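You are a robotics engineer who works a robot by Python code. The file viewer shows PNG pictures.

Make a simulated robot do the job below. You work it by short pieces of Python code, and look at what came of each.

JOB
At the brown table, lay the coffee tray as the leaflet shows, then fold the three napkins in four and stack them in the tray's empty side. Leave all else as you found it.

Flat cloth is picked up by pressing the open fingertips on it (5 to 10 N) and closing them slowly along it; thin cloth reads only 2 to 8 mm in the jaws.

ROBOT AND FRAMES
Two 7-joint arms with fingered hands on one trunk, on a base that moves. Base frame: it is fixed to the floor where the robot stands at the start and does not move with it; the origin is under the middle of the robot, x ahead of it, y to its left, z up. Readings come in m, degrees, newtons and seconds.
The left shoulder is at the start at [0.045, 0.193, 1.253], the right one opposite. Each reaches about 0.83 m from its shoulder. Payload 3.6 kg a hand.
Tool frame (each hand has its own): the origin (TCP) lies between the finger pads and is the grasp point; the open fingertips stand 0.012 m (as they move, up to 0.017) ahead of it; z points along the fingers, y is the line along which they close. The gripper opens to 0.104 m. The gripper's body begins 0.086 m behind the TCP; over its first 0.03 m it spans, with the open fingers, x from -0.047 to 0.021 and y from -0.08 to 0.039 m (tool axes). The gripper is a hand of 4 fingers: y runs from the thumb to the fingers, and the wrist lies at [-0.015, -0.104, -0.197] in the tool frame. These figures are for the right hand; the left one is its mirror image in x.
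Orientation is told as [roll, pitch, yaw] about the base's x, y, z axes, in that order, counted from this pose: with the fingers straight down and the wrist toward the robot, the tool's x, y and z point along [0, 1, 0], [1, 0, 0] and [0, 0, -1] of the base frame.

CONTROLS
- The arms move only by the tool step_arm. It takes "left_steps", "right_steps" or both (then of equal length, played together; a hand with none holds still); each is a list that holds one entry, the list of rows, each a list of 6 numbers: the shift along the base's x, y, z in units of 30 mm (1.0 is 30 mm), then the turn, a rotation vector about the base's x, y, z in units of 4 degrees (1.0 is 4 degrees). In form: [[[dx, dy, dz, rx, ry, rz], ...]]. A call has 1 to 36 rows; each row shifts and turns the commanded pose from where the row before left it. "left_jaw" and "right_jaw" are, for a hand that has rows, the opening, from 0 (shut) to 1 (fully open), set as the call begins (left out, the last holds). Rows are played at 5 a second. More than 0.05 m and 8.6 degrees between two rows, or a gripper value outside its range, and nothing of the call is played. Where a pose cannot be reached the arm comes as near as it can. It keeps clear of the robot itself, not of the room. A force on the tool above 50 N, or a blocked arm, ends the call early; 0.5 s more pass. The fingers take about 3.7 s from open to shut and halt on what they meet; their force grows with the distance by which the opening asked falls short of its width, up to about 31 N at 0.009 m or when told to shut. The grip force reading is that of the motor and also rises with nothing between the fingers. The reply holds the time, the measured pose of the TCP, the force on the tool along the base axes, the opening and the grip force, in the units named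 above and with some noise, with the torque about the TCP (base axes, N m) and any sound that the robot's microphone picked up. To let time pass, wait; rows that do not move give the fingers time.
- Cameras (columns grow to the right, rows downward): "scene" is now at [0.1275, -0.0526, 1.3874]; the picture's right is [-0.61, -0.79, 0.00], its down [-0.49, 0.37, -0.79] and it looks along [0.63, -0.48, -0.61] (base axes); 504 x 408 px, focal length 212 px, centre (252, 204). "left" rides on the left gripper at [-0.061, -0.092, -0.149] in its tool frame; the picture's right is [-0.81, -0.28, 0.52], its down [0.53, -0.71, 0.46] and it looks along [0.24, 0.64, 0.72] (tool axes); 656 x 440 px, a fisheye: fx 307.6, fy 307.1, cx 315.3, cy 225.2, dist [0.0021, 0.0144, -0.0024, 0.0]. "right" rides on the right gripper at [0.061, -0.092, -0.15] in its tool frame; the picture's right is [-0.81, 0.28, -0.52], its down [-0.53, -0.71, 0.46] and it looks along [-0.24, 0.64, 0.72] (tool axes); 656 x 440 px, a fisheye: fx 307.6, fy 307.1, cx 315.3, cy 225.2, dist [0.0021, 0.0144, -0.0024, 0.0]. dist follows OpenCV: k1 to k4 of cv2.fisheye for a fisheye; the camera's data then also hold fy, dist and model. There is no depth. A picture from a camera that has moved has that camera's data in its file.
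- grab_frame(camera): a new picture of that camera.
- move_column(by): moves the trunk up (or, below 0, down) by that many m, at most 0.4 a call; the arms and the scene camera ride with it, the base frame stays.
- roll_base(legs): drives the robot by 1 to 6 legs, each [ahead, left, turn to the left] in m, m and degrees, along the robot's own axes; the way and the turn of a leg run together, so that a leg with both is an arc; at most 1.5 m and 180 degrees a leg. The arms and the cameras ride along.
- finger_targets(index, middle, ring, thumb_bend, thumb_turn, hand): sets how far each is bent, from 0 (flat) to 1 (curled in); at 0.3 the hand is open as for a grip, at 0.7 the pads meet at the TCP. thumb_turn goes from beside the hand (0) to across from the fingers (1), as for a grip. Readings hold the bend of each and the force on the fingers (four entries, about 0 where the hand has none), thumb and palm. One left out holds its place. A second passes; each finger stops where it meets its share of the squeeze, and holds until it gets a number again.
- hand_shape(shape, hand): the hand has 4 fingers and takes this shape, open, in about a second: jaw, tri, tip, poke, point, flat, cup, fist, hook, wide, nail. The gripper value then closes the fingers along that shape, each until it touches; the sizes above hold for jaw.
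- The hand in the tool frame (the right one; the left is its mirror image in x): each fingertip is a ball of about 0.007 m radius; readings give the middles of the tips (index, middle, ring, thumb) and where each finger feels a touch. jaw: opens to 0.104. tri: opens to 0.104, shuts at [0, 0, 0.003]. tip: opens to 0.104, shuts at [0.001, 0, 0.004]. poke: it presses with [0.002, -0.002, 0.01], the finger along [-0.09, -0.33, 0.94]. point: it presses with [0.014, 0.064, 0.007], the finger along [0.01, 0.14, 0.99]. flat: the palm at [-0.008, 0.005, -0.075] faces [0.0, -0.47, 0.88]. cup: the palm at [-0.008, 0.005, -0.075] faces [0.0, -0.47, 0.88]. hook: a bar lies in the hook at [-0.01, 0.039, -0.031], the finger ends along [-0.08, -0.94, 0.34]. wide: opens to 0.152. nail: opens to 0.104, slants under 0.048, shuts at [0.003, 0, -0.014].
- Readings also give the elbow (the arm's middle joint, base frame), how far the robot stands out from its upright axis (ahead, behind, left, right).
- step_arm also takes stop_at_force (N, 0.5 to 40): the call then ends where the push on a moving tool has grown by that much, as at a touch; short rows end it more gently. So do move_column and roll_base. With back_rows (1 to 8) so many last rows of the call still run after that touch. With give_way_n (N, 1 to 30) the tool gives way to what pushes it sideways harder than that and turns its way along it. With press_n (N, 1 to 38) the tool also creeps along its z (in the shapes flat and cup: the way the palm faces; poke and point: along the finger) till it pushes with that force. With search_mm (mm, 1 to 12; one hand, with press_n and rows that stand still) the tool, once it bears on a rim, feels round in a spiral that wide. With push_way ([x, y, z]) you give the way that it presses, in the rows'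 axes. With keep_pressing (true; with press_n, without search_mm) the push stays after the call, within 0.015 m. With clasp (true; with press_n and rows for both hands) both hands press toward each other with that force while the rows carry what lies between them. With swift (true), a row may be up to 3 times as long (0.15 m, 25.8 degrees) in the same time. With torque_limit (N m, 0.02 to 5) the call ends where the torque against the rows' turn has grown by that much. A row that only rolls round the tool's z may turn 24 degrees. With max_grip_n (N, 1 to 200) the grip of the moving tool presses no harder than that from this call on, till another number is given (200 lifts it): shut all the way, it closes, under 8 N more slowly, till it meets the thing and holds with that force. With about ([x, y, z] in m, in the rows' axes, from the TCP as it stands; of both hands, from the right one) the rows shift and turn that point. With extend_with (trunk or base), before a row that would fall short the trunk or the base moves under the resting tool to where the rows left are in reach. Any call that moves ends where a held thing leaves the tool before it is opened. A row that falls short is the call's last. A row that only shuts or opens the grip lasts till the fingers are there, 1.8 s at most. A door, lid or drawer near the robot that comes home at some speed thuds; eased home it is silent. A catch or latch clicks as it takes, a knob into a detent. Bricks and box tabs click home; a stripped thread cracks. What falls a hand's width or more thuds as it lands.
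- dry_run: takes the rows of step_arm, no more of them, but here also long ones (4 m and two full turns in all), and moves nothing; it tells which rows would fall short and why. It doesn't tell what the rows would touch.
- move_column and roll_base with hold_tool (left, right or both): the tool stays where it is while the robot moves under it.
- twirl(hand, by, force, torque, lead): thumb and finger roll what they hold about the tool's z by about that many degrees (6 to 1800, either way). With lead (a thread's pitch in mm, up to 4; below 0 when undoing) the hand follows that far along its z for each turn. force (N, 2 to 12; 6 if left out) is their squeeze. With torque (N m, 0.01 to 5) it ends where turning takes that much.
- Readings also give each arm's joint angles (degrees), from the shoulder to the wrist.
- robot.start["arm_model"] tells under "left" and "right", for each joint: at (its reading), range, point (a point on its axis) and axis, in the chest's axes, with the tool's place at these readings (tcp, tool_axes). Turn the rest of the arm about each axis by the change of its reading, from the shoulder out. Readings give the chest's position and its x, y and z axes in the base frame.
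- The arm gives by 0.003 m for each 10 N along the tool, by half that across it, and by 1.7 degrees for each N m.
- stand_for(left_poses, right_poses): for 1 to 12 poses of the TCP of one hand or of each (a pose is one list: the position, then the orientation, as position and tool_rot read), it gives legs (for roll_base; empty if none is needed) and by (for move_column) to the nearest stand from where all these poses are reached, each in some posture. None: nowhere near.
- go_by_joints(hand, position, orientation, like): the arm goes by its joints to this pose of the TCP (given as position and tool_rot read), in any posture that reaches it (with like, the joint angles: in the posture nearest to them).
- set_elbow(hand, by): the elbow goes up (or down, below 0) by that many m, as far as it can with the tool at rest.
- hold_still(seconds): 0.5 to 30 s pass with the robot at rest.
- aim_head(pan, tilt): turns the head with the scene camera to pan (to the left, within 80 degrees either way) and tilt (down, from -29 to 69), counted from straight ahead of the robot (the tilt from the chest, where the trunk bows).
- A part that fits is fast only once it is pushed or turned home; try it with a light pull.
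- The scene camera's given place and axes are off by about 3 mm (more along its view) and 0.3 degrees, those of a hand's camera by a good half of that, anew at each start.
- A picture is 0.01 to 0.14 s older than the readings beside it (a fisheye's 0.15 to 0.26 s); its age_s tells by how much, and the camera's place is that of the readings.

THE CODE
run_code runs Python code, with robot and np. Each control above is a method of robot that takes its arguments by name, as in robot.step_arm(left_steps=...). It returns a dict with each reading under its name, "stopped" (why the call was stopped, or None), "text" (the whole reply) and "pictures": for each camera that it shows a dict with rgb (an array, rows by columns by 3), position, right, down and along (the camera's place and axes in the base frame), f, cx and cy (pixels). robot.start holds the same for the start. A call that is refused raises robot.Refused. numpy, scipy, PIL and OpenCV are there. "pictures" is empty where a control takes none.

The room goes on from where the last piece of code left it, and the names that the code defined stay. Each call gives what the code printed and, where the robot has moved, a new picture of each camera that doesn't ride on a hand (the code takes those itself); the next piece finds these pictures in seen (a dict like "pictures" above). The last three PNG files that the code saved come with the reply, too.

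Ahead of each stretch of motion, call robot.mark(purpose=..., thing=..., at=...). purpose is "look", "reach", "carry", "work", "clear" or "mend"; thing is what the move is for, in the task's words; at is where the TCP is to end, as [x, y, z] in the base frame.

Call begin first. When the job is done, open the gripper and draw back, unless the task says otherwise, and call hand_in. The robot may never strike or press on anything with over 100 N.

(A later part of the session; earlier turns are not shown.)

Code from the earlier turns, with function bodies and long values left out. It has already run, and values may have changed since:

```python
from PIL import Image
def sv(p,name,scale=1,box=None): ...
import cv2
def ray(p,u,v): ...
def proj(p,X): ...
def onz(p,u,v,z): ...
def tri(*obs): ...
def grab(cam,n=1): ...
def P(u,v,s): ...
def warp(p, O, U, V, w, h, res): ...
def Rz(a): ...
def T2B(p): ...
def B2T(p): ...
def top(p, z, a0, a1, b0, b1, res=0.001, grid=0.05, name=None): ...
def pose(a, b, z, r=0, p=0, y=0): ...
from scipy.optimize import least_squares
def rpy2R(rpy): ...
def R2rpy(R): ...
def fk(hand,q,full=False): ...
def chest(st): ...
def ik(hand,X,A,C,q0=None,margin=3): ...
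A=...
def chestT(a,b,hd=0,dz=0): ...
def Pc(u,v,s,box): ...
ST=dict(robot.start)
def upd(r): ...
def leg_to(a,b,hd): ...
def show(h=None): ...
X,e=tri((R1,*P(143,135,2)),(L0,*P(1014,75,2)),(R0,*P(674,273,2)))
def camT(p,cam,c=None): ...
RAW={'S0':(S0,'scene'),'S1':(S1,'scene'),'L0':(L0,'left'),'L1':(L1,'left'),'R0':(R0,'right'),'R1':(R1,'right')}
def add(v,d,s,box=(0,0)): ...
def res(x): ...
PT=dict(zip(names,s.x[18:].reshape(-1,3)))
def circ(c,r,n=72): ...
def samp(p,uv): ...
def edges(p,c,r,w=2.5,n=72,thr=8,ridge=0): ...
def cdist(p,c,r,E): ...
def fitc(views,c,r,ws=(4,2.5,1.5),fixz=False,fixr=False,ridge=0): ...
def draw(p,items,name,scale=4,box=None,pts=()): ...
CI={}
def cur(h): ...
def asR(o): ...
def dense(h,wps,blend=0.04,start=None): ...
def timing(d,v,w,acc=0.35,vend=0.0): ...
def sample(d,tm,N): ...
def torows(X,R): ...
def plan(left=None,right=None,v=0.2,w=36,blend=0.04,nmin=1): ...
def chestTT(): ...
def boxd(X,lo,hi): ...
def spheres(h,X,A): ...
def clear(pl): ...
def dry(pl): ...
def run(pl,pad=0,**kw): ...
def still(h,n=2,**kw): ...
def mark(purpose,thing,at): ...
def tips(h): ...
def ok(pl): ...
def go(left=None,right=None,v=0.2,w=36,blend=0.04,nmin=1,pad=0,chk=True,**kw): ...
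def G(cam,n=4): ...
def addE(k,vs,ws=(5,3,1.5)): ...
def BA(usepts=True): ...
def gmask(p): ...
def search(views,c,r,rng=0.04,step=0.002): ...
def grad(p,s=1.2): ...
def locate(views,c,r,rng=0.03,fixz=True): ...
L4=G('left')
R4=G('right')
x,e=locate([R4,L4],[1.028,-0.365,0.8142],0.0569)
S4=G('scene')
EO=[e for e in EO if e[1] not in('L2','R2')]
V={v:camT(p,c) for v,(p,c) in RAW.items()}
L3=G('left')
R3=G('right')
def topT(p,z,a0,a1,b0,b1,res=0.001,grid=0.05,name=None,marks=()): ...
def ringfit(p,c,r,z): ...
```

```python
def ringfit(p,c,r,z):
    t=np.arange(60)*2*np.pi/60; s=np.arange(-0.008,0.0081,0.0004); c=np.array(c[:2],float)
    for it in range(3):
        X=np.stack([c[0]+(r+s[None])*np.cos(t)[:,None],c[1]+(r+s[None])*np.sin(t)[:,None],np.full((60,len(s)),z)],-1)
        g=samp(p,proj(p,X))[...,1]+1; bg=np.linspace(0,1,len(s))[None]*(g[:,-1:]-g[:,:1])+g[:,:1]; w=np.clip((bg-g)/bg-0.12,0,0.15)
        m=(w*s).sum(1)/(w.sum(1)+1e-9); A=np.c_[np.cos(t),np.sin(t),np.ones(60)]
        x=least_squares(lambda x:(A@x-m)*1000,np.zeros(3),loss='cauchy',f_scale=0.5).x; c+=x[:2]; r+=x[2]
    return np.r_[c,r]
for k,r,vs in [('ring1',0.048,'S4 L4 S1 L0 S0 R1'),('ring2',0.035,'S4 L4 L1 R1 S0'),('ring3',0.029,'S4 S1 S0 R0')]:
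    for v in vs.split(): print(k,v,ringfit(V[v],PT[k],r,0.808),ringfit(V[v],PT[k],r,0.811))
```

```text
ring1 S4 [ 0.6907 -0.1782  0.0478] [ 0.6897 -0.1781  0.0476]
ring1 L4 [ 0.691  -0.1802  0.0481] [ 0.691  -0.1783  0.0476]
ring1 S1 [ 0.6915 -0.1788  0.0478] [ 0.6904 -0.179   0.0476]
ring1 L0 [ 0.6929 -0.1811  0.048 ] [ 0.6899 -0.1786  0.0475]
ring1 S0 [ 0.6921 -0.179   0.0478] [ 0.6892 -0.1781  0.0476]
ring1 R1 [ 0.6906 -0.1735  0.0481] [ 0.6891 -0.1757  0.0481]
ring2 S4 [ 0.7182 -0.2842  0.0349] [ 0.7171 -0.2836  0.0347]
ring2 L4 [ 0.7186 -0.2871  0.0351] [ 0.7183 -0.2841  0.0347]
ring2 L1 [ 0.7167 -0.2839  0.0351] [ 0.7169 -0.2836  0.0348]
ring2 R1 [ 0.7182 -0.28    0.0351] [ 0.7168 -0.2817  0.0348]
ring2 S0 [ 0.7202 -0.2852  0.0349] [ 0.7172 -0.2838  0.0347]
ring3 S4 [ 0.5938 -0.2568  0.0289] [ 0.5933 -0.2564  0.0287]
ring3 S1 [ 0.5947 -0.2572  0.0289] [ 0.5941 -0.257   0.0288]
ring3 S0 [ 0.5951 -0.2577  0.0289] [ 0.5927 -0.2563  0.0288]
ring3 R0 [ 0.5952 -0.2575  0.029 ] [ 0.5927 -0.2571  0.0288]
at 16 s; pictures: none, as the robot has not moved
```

```python
CI['ring1']=np.array([0.690,-0.1783,0.811,0.0476]);CI['ring2']=np.array([0.7172,-0.2835,0.811,0.0347]);CI['ring3']=np.array([0.593,-0.2567,0.811,0.0288])
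mark('carry','saucer',[0.689,-0.176,0.823])
go(right=[([1.025,-0.36,0.845],None,0.015),([0.96,-0.37,0.90],None),([0.78,-0.27,0.91],[0,0,20]),([0.689,-0.176,0.885],[0,0,30],0.025),([0.689,-0.176,0.845],[0,0,30])],v=0.16,pad=2)
show('right'); print(ST['right_touch'])
L5=G('left');R5=G('right');S5=G('scene')
X,A=cur('right'); x,e=fitc([L5,R5],X+A@[-0.002,0,-0.003],0.0561,fixr=True); print(x,e,A.T@(x[:3]-X))
draw(R5,[x,CI['ring1']],'r.png',2); draw(L5,[x,CI['ring1']],'l.png',3,(290,0,656,360));
```

```text
right 18 rows; near: {'shelf': (0.014, 2), 'wall': (0.022, 0)}
hands apart 0.153
['left_mean force: [-0.04, -0.15, -0.04]', 'right_mean force: [0.28, 0.0, -1.08]', 'right_touch: [[0.0066, 0.0556, -0.0004], [-0.0106, 0.0547, 0.0003], [-0.0255, 0.0496, -0.0001], [0.0, -0.0538, -0.0002]]', "right joints allow a turn about the tool's z of: [50.0, -240.0]"]
right T [ 0.6895 -0.1756  0.844 ] [-0.1 -0.1 30.4] w 0.1003 gf 10.3 F [ 0.1  0.  -1. ] ff [5.0, 2.6, 1.8, 0.0, 9.0, 0.1] el [ 0.45  -0.472  0.963] q [25.9, 24.0, -48.7, 126.5, 5.6, -77.7, 26.3]
base [ 0.3522 -0.1743] 0.0 chest [ 0.3783 -0.172   1.2596] t 20.1 stop None
[[0.0066, 0.0556, -0.0004], [-0.0106, 0.0547, 0.0003], [-0.0255, 0.0496, -0.0001], [0.0, -0.0538, -0.0002]]
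[ 0.6903 -0.1788  0.8461  0.0561] 0.334640964772521 [-0.0032 -0.001  -0.0021]
at 20 s; pictures: scene, r.png, l.png
```

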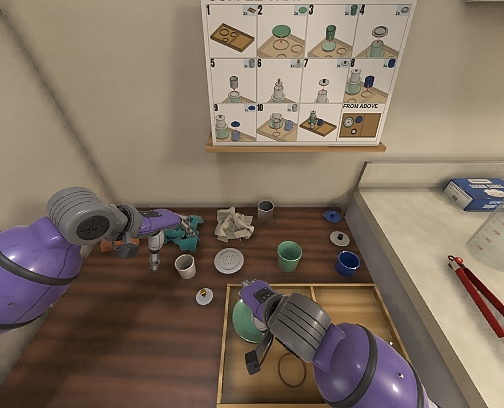

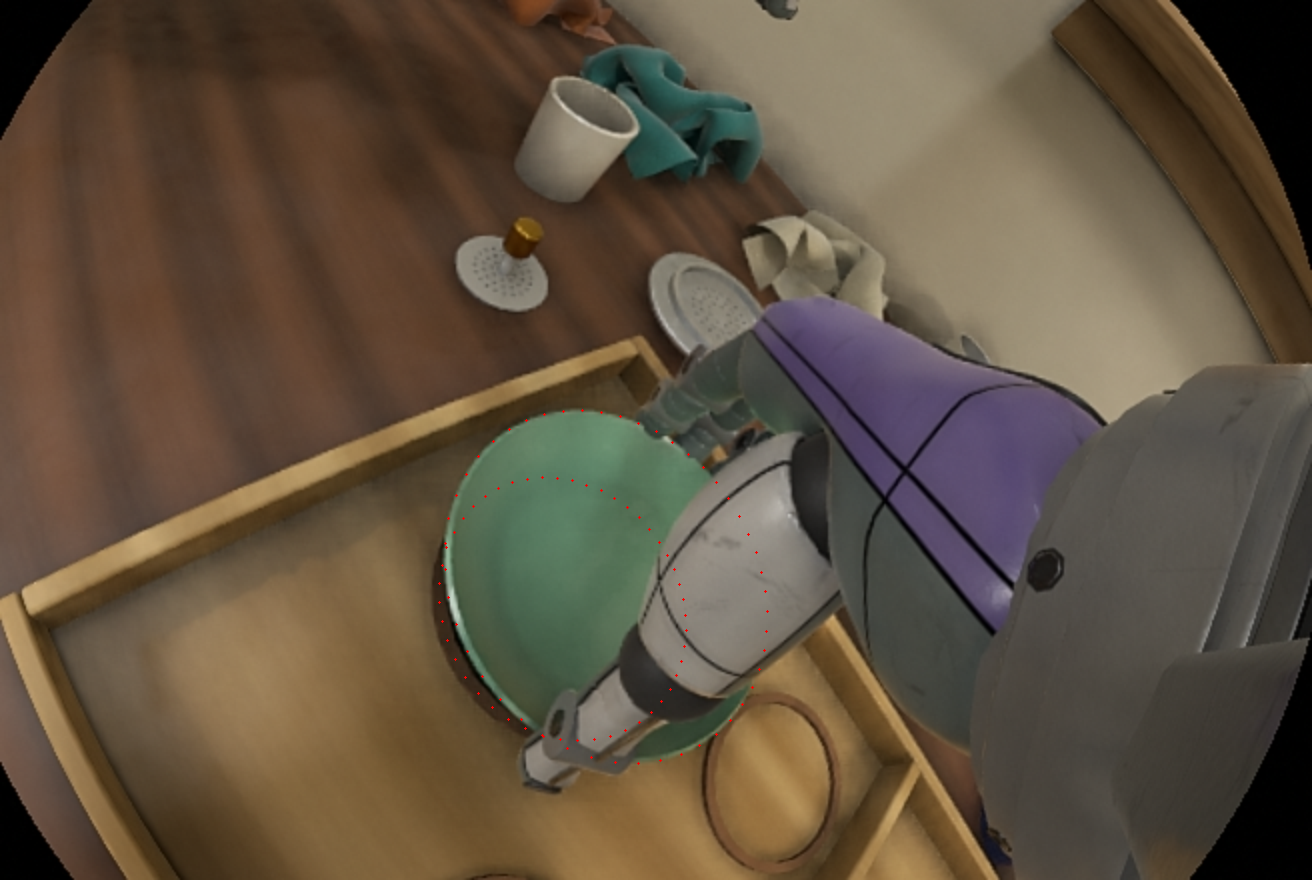

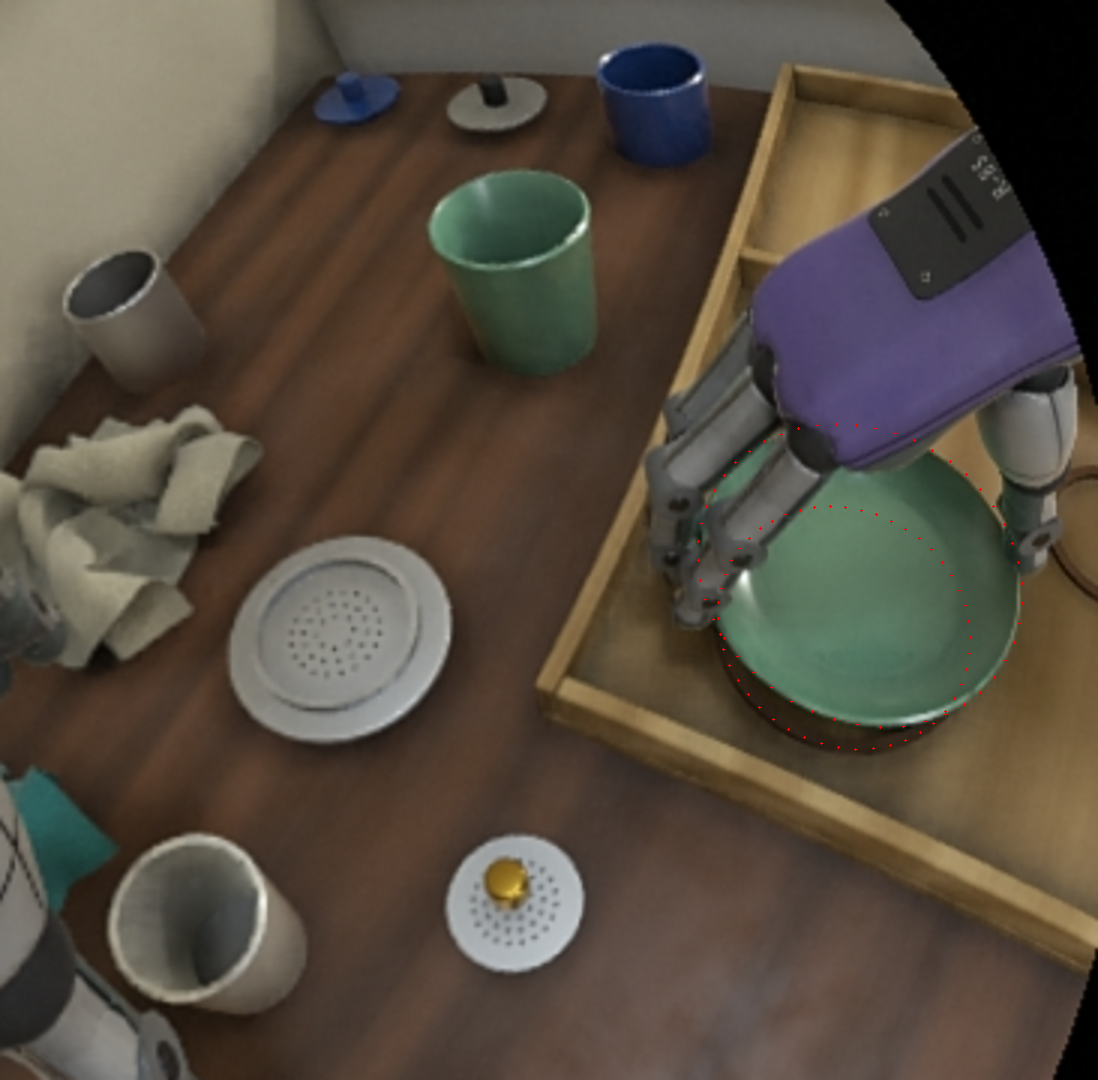

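```python
def lower(h,z,f=2.5,step=0.003,dxy=(0,0)):
    X,A=cur(h); n=max(1,int(np.ceil((X[2]-z)/step))); d=T2B([dxy[0],dxy[1],0])
    rows=[[0,0,(z-X[2])/n/0.03,0,0,0] for _ in range(n)]
    k=max(1,n//3)
    for i in range(k): rows[i][0]=float(d[0]/k/0.03); rows[i][1]=float(d[1]/k/0.03)
    r=upd(robot.step_arm(**{h+'_steps':[rows]},stop_at_force=f)); print('stopped:',r['stopped'],[l for l in r['text'].split('\n') if 'sound' in l or 'heard' in l]); return r
lower('right',0.817); show('right')
```

```text
stopped: stopped in row 10 (right hand): the force on the tool changed by as much as was asked; the commanded pose now lies on the row's line, as far along as the tool got []
right T [ 0.6888 -0.1756  0.8232] [-0.1  0.1 30.4] w 0.1056 gf 9.7 F [ 0.2 -0.   2.1] ff [5.2, 2.4, 1.4, 0.1, 9.1, 0.0] el [ 0.443 -0.473  0.962] q [24.5, 24.2, -49.1, 123.3, 4.5, -73.7, 26.2]
base [ 0.3522 -0.1743] 0.0 chest [ 0.378  -0.1721  1.2596] t 22.6 stop stopped in row 10 (right hand): the force on the tool changed by as much as was asked; the commanded pose now lies on the row's line, as far along as the tool got
at 23 s; pictures: scene
```

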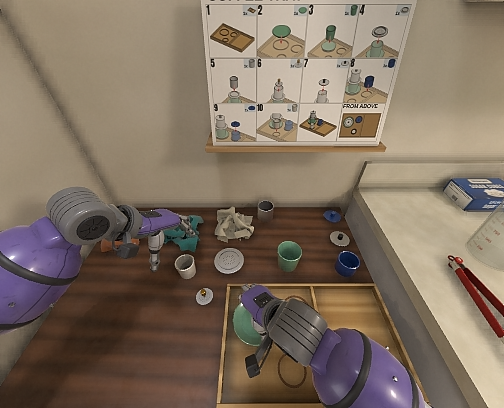

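```python
mark('clear','saucer',[0.69,-0.176,0.87])
still('right',3,right_jaw=0.80); show('right')
mark('reach','green cup',[0.8555,-0.2755,0.90])
go(right=[([0.689,-0.176,0.885],None,0.03),([0.79,-0.24,0.925],[0,0,15]),([0.8555,-0.2755,0.905],[0,0,10])],v=0.18)
upd(robot.hand_shape(shape='tri',hand='right')); show('right'); print(ST['right_fingertips'])
L5=G('left');R5=G('right');S5=G('scene')
x,e=fitc([L5,S5],[0.690,-0.178,0.826],0.0561,fixr=True); print('saucer',x,e); CI['saucerP']=x
x2,e=fitc([L5,R5],PT['cup'],0.035); print('cup',x2,e); CI['cup']=x2
draw(R5,[x,x2],'r.png',2,pts=tips('right')); draw(L5,[x,x2],'l.png',3,(290,0,656,360));
```

```text
['left_mean force: [-0.11, -0.29, 0.05]', 'right_mean force: [0.25, -0.01, 0.38]', "right joints allow a turn about the tool's z of: [50.0, -240.0]"] None
right T [ 0.689  -0.1756  0.8226] [-0.1 -0.1 30.4] w 0.1221 gf 0.1 F [0.2 0.1 0.1] ff [0.0, 0.0, 0.1, 0.0, 0.0, 0.1] el [ 0.442 -0.473  0.962] q [24.4, 24.2, -49.2, 123.3, 4.3, -73.4, 26.3]
base [ 0.3522 -0.1743] 0.0 chest [ 0.3782 -0.1721  1.2596] t 24.7 stop None
right 11 rows; near: {}
hands apart 0.151
["right joints allow a turn about the tool's z of: [90.0, -200.0]"]
right T [ 0.8558 -0.2764  0.9054] [ 0.1  0.1 10. ] w 0.096 gf 0.1 F [0.1 0.2 0.1] ff [0.1, 0.0, 0.1, 0.0, 0.1, 0.0] el [ 0.539 -0.465  0.992] q [42.9, 21.3, -30.0, 109.7, 16.5, -84.3, 25.7]
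base [ 0.3522 -0.1743] 0.0 chest [ 0.3782 -0.1721  1.2596] t 28.3 stop None
[[0.0089, 0.0595, 0.002], [-0.0088, 0.0591, 0.0027], [-0.0252, -0.0074, -0.0534], [-0.0001, -0.0592, 0.0016]]
saucer [ 0.6896 -0.1799  0.8238  0.0561] 0.3709044384823064
cup [ 0.8576 -0.2775  0.8733  0.0347] 0.188214739569593
at 29 s; pictures: scene, r.png, l.png
```

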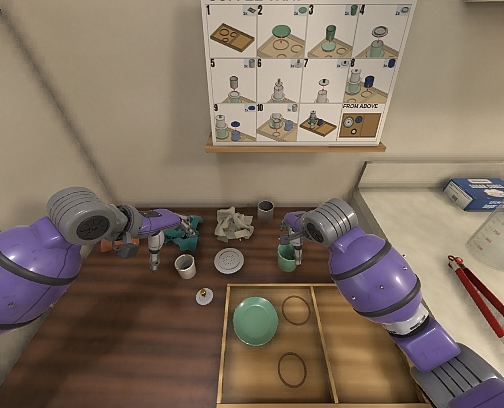

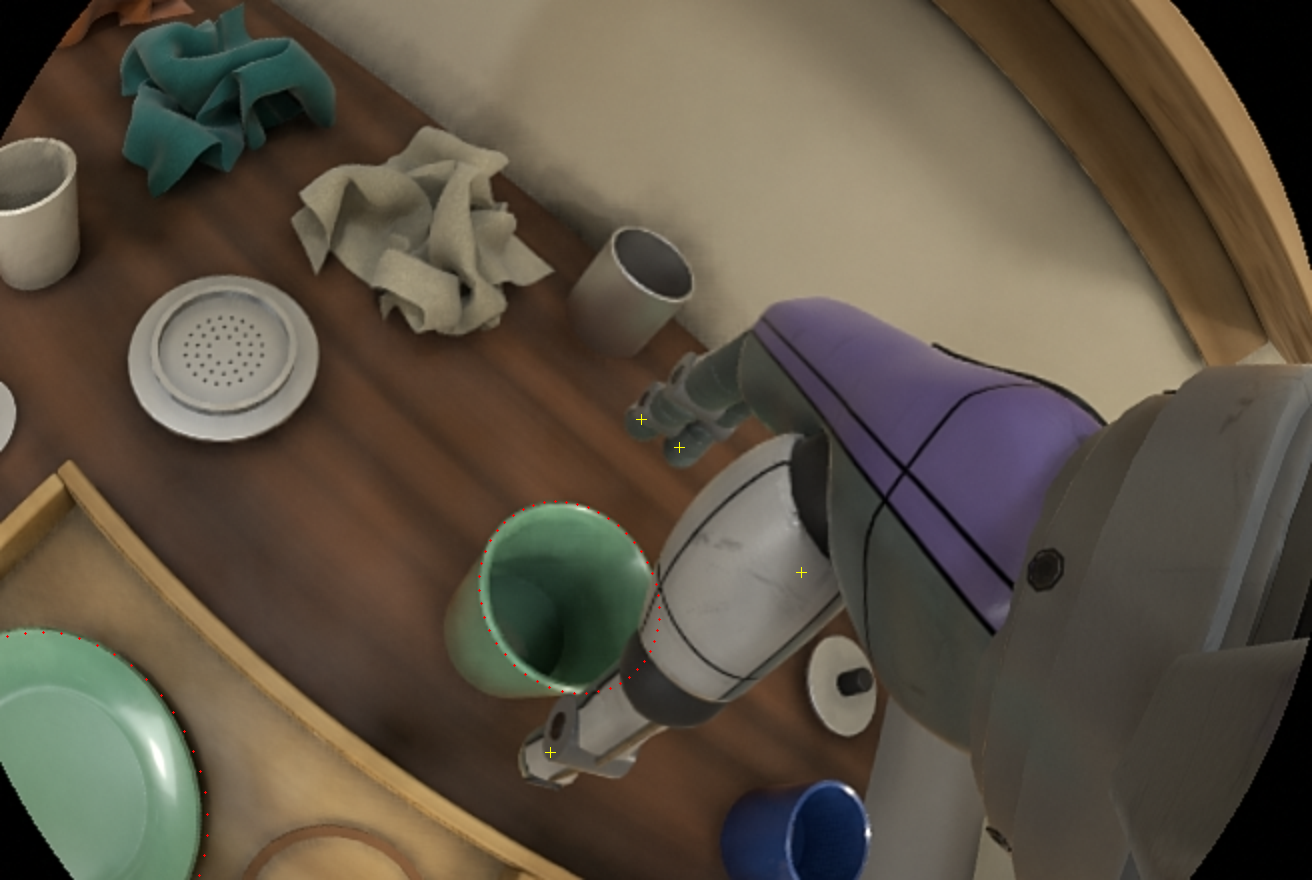

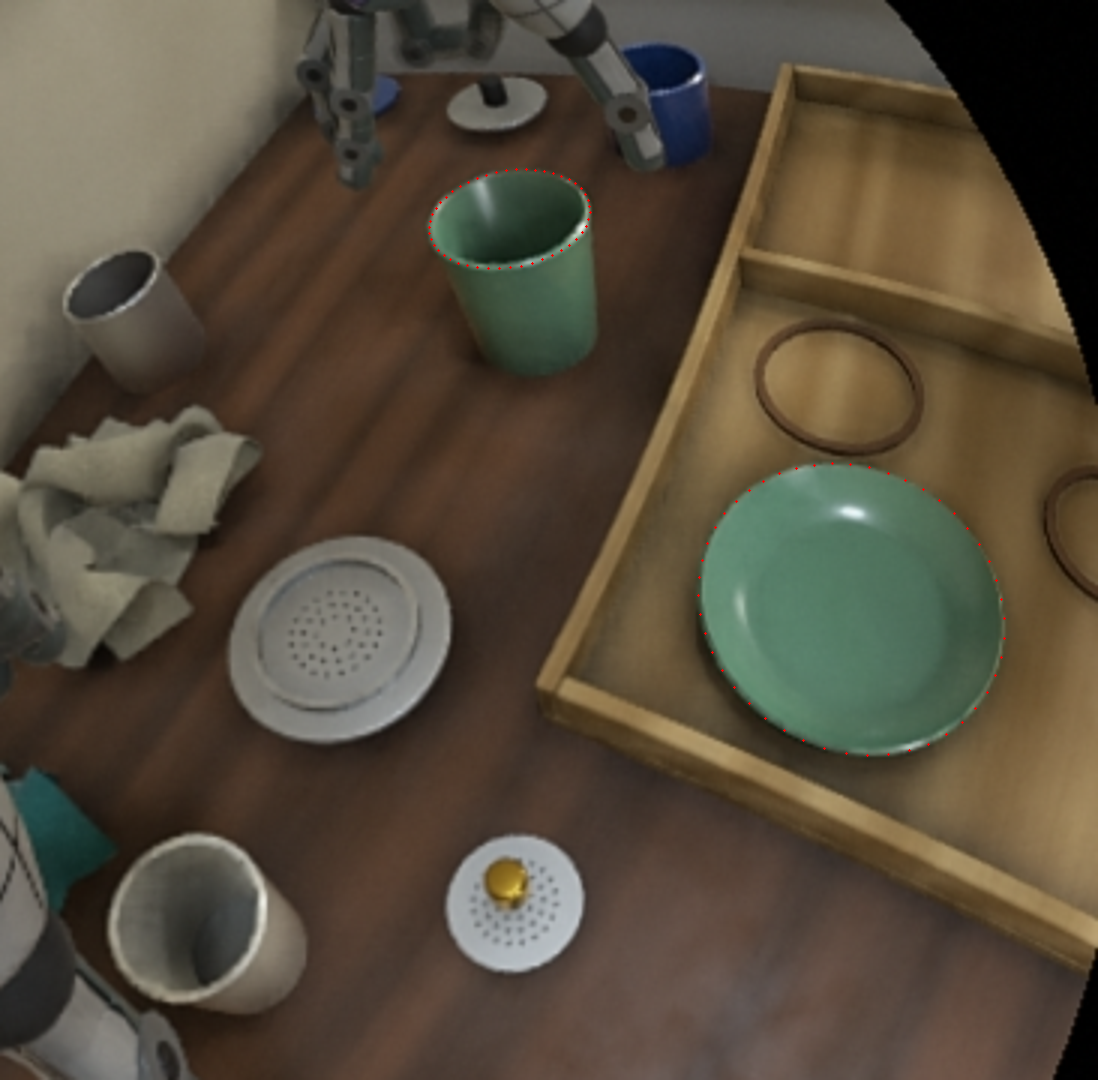

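```python
go(right=[([0.8576,-0.2775,0.859],[0,0,10])],v=0.1,right_jaw=0.85)
still('right',5,right_jaw=0.4,max_grip_n=8)
show('right'); print(ST['right_fingertips'])
L5=G('left');R5=G('right')
X,A=cur('right'); x,e=fitc([L5,R5],CI['cup'][:3],0.0347,fixr=True); print(x,e,A.T@(x[:3]-X))
draw(R5,[x],'r.png',2,pts=tips('right')); draw(L5,[x],'l.png',4,(330,0,600,200));
```

```text
right 4 rows; near: {}
hands apart 0.194
["right joints allow a turn about the tool's z of: [110.0, -150.0]"]
['left_mean force: [-0.1, -0.3, 0.01]', 'right_mean force: [0.19, 0.03, 0.11]', 'right_touch: [[0.0072, 0.0317, 0.0037], [-0.0077, 0.0313, 0.0032], -, [-0.0003, -0.033, 0.0017]]', "right joints allow a turn about the tool's z of: [110.0, -150.0]"] None
right T [ 0.8576 -0.2773  0.8588] [ 0.1  0.2 10. ] w 0.06 gf 8.1 F [0.3 0.1 0.1] ff [3.2, 4.1, 0.1, 0.0, 7.1, 0.0] el [ 0.524 -0.466  0.985] q [40.0, 21.7, -31.9, 104.3, 14.5, -76.0, 26.1]
base [ 0.3522 -0.1743] 0.0 chest [ 0.3783 -0.1721  1.2594] t 34.4 stop None
[[0.0088, 0.0374, 0.004], [-0.0088, 0.0372, 0.0036], [-0.0244, -0.0061, -0.0645], [0.0005, -0.0394, 0.0024]]
[ 0.8558 -0.2779  0.873   0.0347] 0.23332458430955993 [-0.0002 -0.0019 -0.0142]
at 34 s; pictures: scene, r.png, l.png
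```

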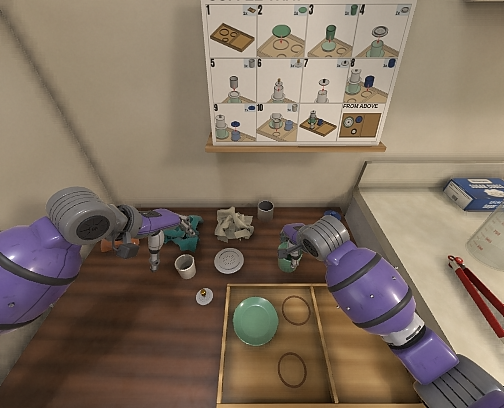

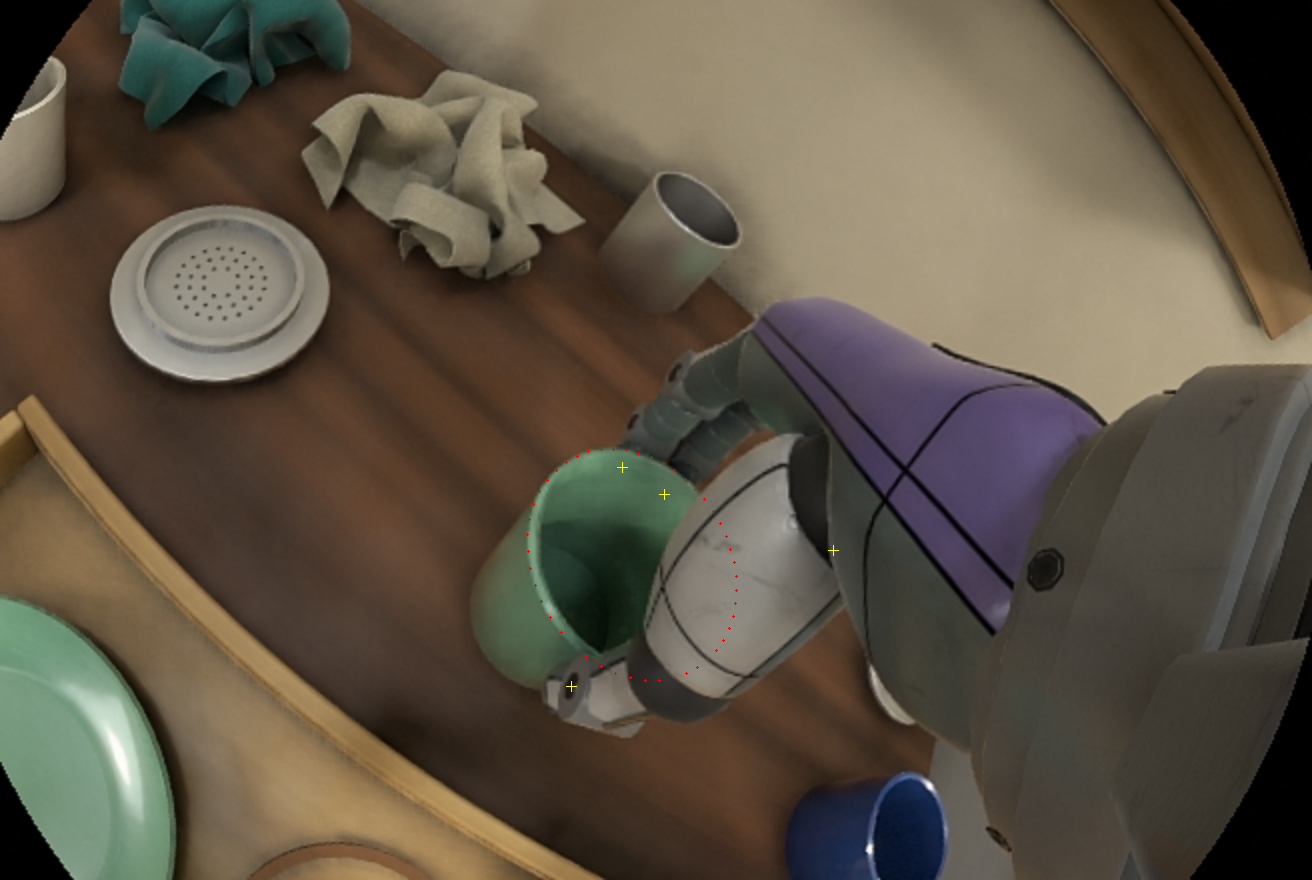

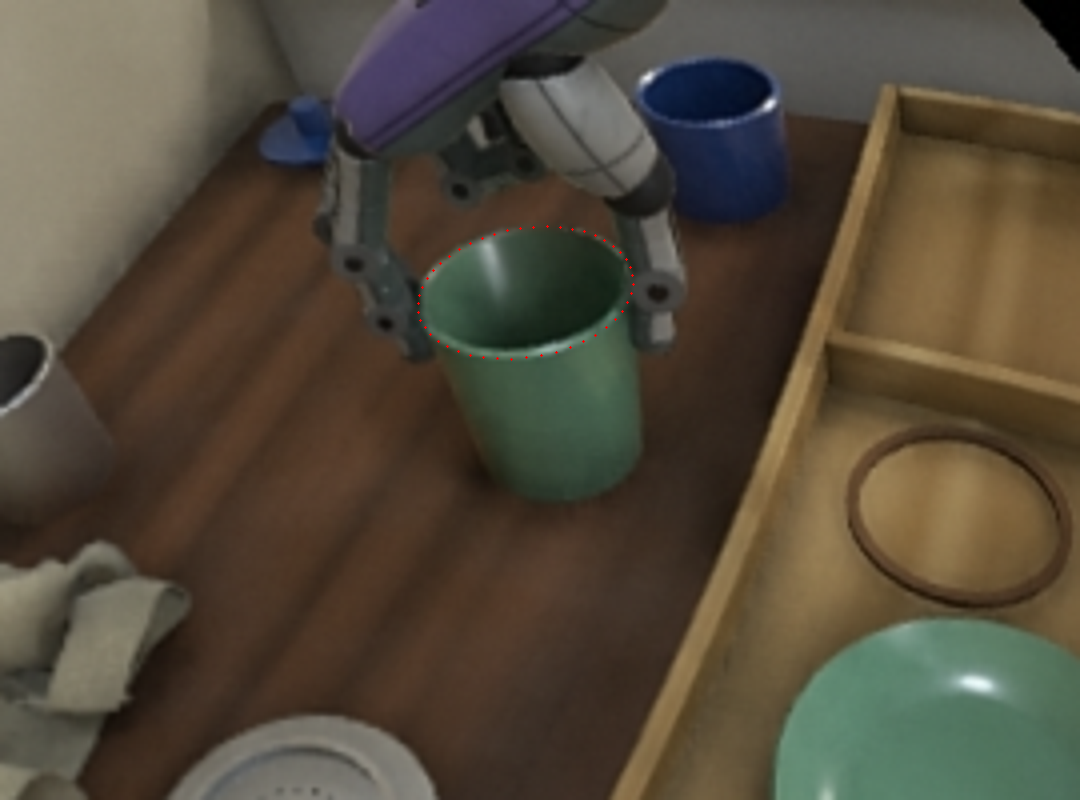

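```python
STK=np.array([0.690,-0.179])
def tcp_for(c,off,rpy):  # TCP xy so that tool-frame offset lands on c
    return np.array(c[:2])-(rpy2R(rpy)@np.array(off))[:2]
t=tcp_for(STK,[0,-0.0016,0],[0,0,30])
mark('carry','green cup',[*t,0.87])
go(right=[([0.855,-0.277,0.915],None,0.03),([*t,0.92],[0,0,30],0.03),([*t,0.882],[0,0,30])],v=0.16)
lower('right',0.862,dxy=t-cur('right')[0][:2]); show('right')
L5=G('left');R5=G('right')
X,A=cur('right'); x,e=fitc([L5,R5],X+A@[0,-0.0016,-0.014],0.0347,fixr=True); print(x,e,A.T@(x[:3]-X))
draw(R5,[x,CI['saucerP']],'r.png',2,pts=tips('right')); draw(L5,[x,CI['saucerP']],'l.png',4,(400,60,656,300));
```

```text
right 11 rows; near: {}
hands apart 0.143
['right_touch: [[0.0064, 0.0323, 0.003], [-0.0071, 0.0317, 0.0027], -, [0.0003, -0.033, 0.0016]]', "right joints allow a turn about the tool's z of: [70.0, -250.0]"]
stopped: stopped in row 6 (right hand): the force on the tool changed by as much as was asked; the commanded pose now lies on the row's line, as far along as the tool got []
right T [ 0.6918 -0.1781  0.8715] [-0.1 -0.5 29.8] w 0.0597 gf 7.6 F [0.4 0.3 0.1] ff [3.1, 4.3, 0.0, 0.0, 7.1, 0.0] el [ 0.459 -0.47   0.965] q [27.6, 23.6, -47.5, 130.3, 7.1, -82.8, 26.5]
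base [ 0.3522 -0.1743] 0.0 chest [ 0.378  -0.1721  1.2598] t 38.8 stop stopped in row 6 (right hand): the force on the tool changed by as much as was asked; the commanded pose now lies on the row's line, as far along as the tool got
[ 0.6911 -0.1789  0.8853  0.0347] 0.3991004358833182 [-0.0004 -0.0009 -0.0138]
at 39 s; pictures: scene, r.png, l.png
```

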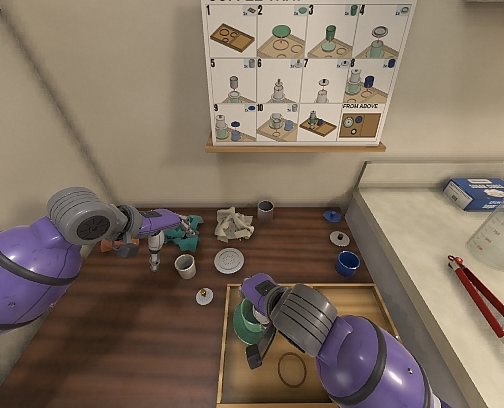

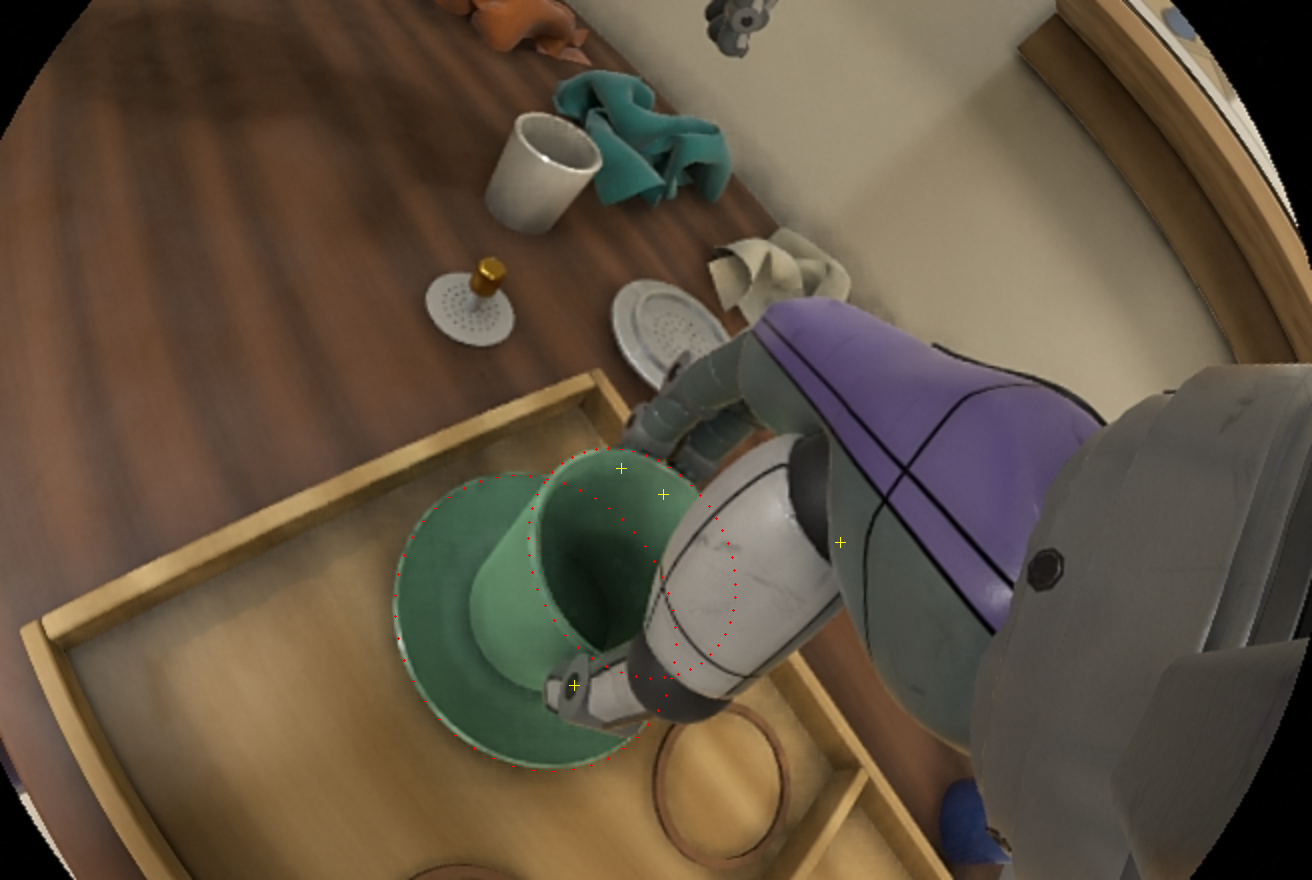

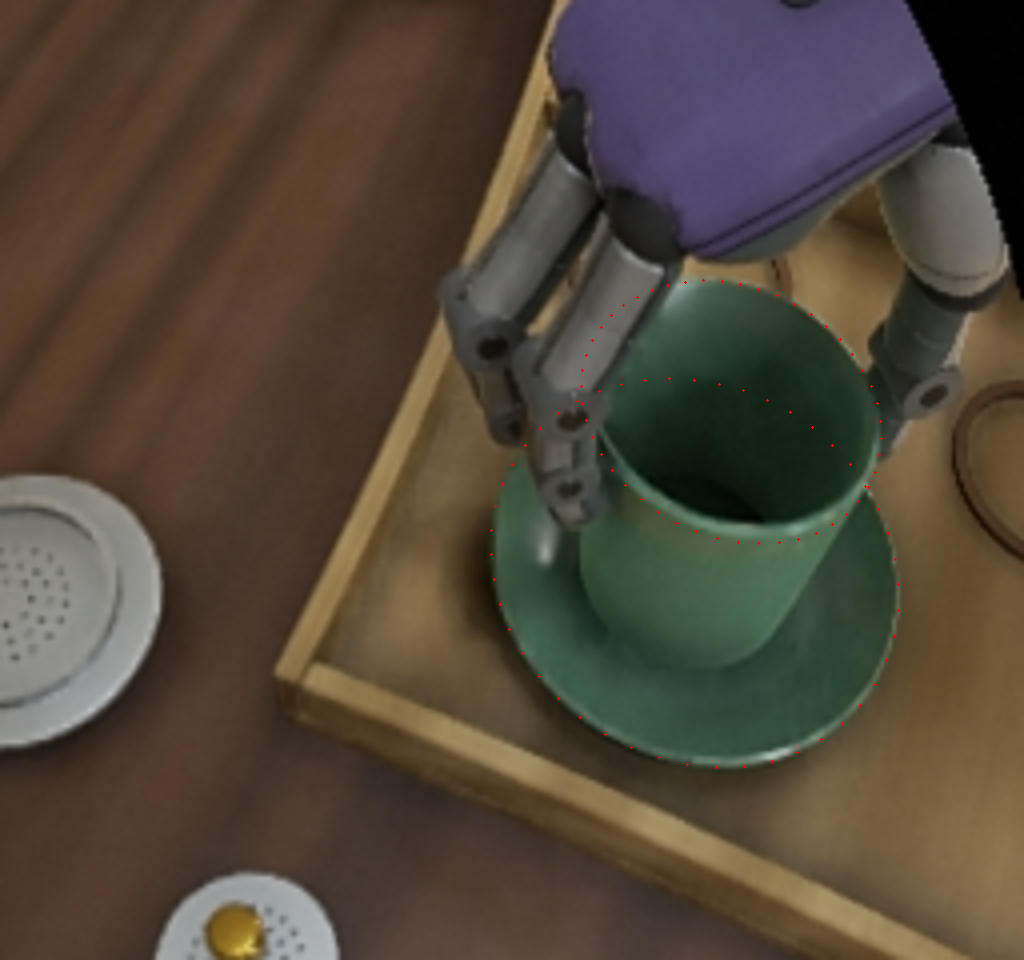

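```python
mark('clear','green cup',[0.76,-0.40,0.95])
still('right',3,right_jaw=0.80)
upd(robot.hand_shape(shape='tri',hand='left'))
mark('reach','filter plate',[0.8654,-0.0974,0.85])
go(right=[([0.692,-0.178,0.93],None,0.025),([0.76,-0.40,0.95],[0,0,30])],left=[([0.85,-0.07,0.93],[0,0,-25]),([0.8654,-0.0974,0.848],[0,0,-25])],v=0.18,pad=2,right_jaw=0.80)
show(); print(ST['left_fingertips'])
L5=G('left');R5=G('right');S5=G('scene')
x,e=fitc([L5,R5],CI['plate'][:3],0.0461,fixr=True); print('plate',x,e)
x2,e=fitc([R5,S5],[0.691,-0.179,0.885],0.0347,fixr=True); print('cup',x2,e); CI['cupP']=x2
draw(R5,[x,x2],'r.png',2,pts=tips('left')); draw(L5,[x,x2],'l.png',2,pts=tips('left'));
```

```text
['left_mean force: [0.11, -0.22, 0.13]', 'right_mean force: [0.35, 0.11, 0.17]', "right joints allow a turn about the tool's z of: [60.0, -240.0]"] None
left 11 rows; near: {}
right 11 rows; near: {}
hands apart 0.124
['left_mean force: [-0.06, -0.36, -0.34]', 'right_mean force: [0.27, -0.04, 0.0]', "left joints allow a turn about the tool's z of: [120.0, -150.0]", "right joints allow a turn about the tool's z of: [60.0, -200.0]"]
left T [ 0.8656 -0.0976  0.8484] [  0.    0.1 -25. ] w 0.1021 gf 0.0 F [ 0.  -0.3 -0.3] ff [0.0, 0.0, 0.0, 0.0, 0.0, 0.0] el [0.549 0.131 1.002] q [45.7, 24.2, -39.0, 98.2, 25.9, -67.8, 16.0]
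right T [ 0.7601 -0.4005  0.9498] [-0.3  0.  29.8] w 0.0826 gf 0.1 F [0.4 0.1 0.1] ff [0.1, 0.0, 0.1, 0.0, 0.0, 0.0] el [ 0.441 -0.609  1.062] q [23.8, 52.3, -8.6, 128.1, 53.2, -73.5, 6.5]
base [ 0.3522 -0.1743] 0.0 chest [ 0.378  -0.172   1.2598] t 44.0 stop None
[[-0.0092, 0.058, 0.0036], [0.0094, 0.0594, 0.0037], [0.025, -0.0068, -0.0541], [-0.0004, -0.0594, 0.0016]]
plate [ 0.8663 -0.0978  0.8115  0.0461] 0.20513838855495137
cup [ 0.6921 -0.1786  0.8851  0.0347] 0.29613004931574194
at 44 s; pictures: scene, r.png, l.png
```

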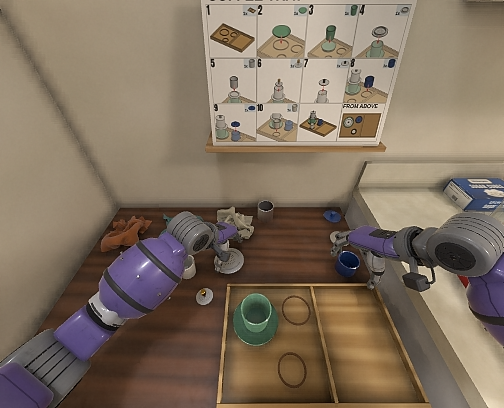

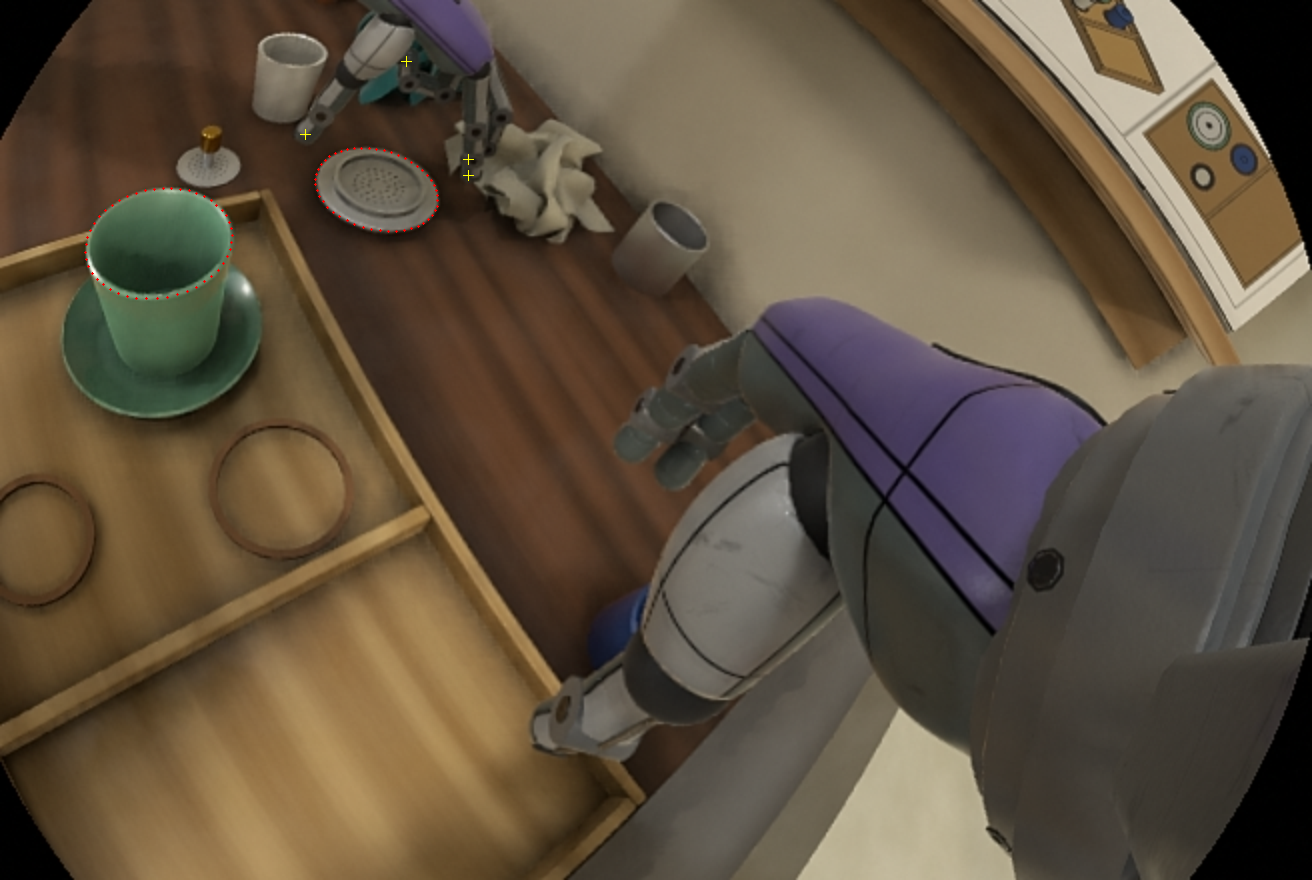

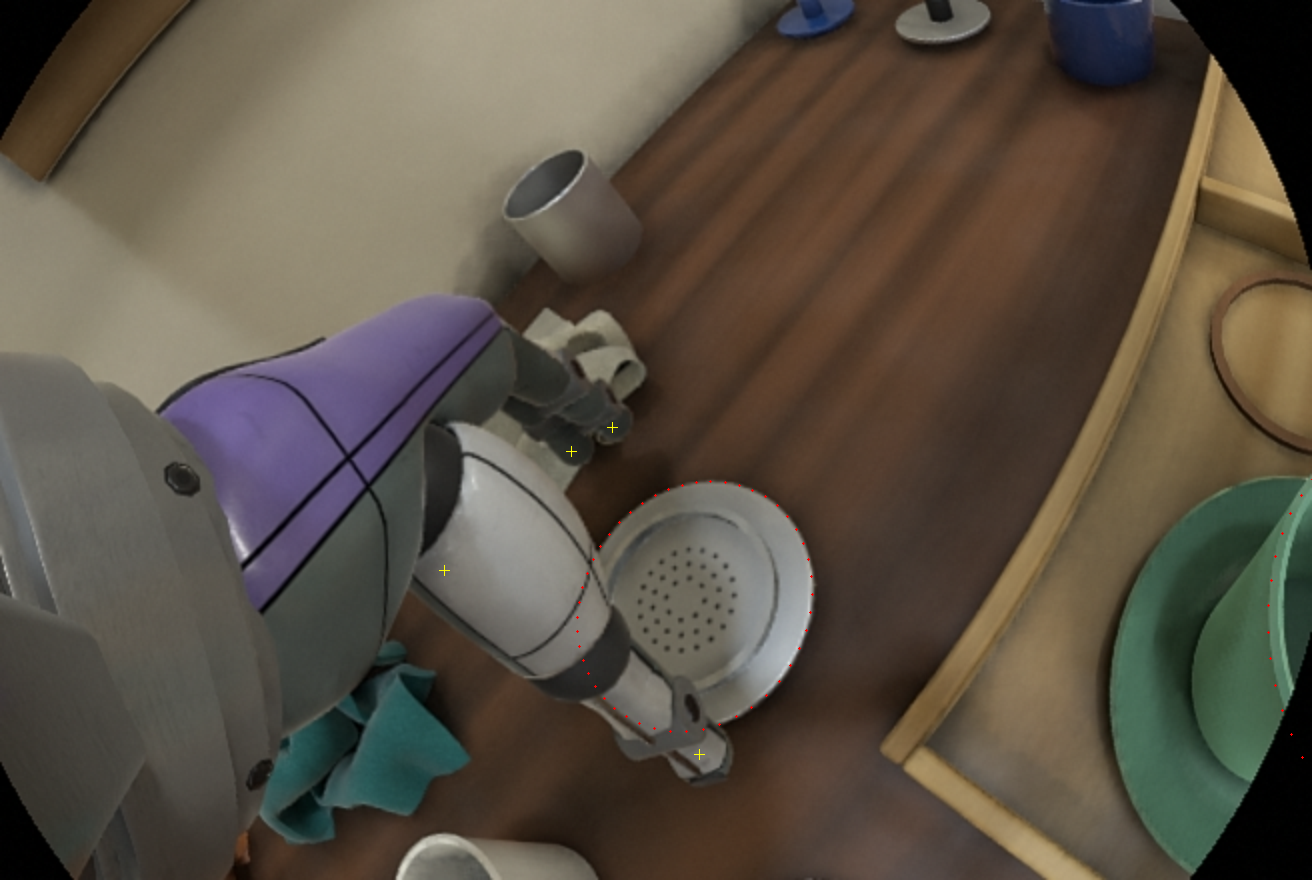

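```python
mark('reach','filter plate',[0.8663,-0.0978,0.813])
go(left=[([0.8663,-0.0978,0.819],[0,0,-25])],v=0.08)
lower('left',0.8125,step=0.002); show('left')
still('left',5,left_jaw=0.7,max_grip_n=7)
show('left'); print(ST['left_fingertips'])
L5=G('left');R5=G('right')
X,A=cur('left'); x,e=fitc([L5,R5],[0.866,-0.098,0.8115],0.0461,fixr=True); print(x,e,A.T@(x[:3]-X))
draw(R5,[x],'r.png',6,(100,0,300,150),pts=tips('left')); draw(L5,[x],'l.png',2,pts=tips('left'));
```

```text
left 3 rows; near: {}
hands apart 0.216
["left joints allow a turn about the tool's z of: [100.0, -140.0]"]
stopped: None []
left T [ 0.8666 -0.0976  0.8128] [  0.    0.1 -25. ] w 0.1021 gf 0.0 F [ 0.4 -0.2  0. ] ff [0.0, 0.1, 0.1, 0.0, 0.0, 0.0] el [0.542 0.125 0.995] q [43.9, 23.1, -39.9, 92.9, 24.4, -61.9, 14.6]
base [ 0.3522 -0.1743] 0.0 chest [ 0.3781 -0.1721  1.2597] t 46.1 stop None
['left_mean force: [0.29, -0.46, 0.43]', 'left_touch: [[-0.0077, 0.0437, 0.0043], [0.0089, 0.0455, 0.0045], -, [0.0004, -0.0451, 0.0038]]', 'right_mean force: [0.33, 0.0, 0.02]', "left joints allow a turn about the tool's z of: [100.0, -140.0]"] None
left T [ 0.8666 -0.0977  0.8133] [  0.    0.2 -25. ] w 0.087 gf 6.9 F [ 0.5 -0.2  0.6] ff [3.6, 2.3, 0.0, 0.0, 5.8, 0.0] el [0.542 0.125 0.996] q [44.0, 23.1, -39.9, 92.9, 24.4, -62.0, 14.7]
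base [ 0.3522 -0.1743] 0.0 chest [ 0.3781 -0.1721  1.2598] t 47.9 stop None
[[-0.0091, 0.0488, 0.0044], [0.0092, 0.05, 0.0038], [0.0249, -0.0062, -0.0637], [-0.0002, -0.0504, 0.0025]]
[ 0.8661 -0.0969  0.8122  0.0461] 0.24958226451249726 [ 0.0005 -0.0008  0.0011]
at 48 s; pictures: scene, r.png, l.png
```

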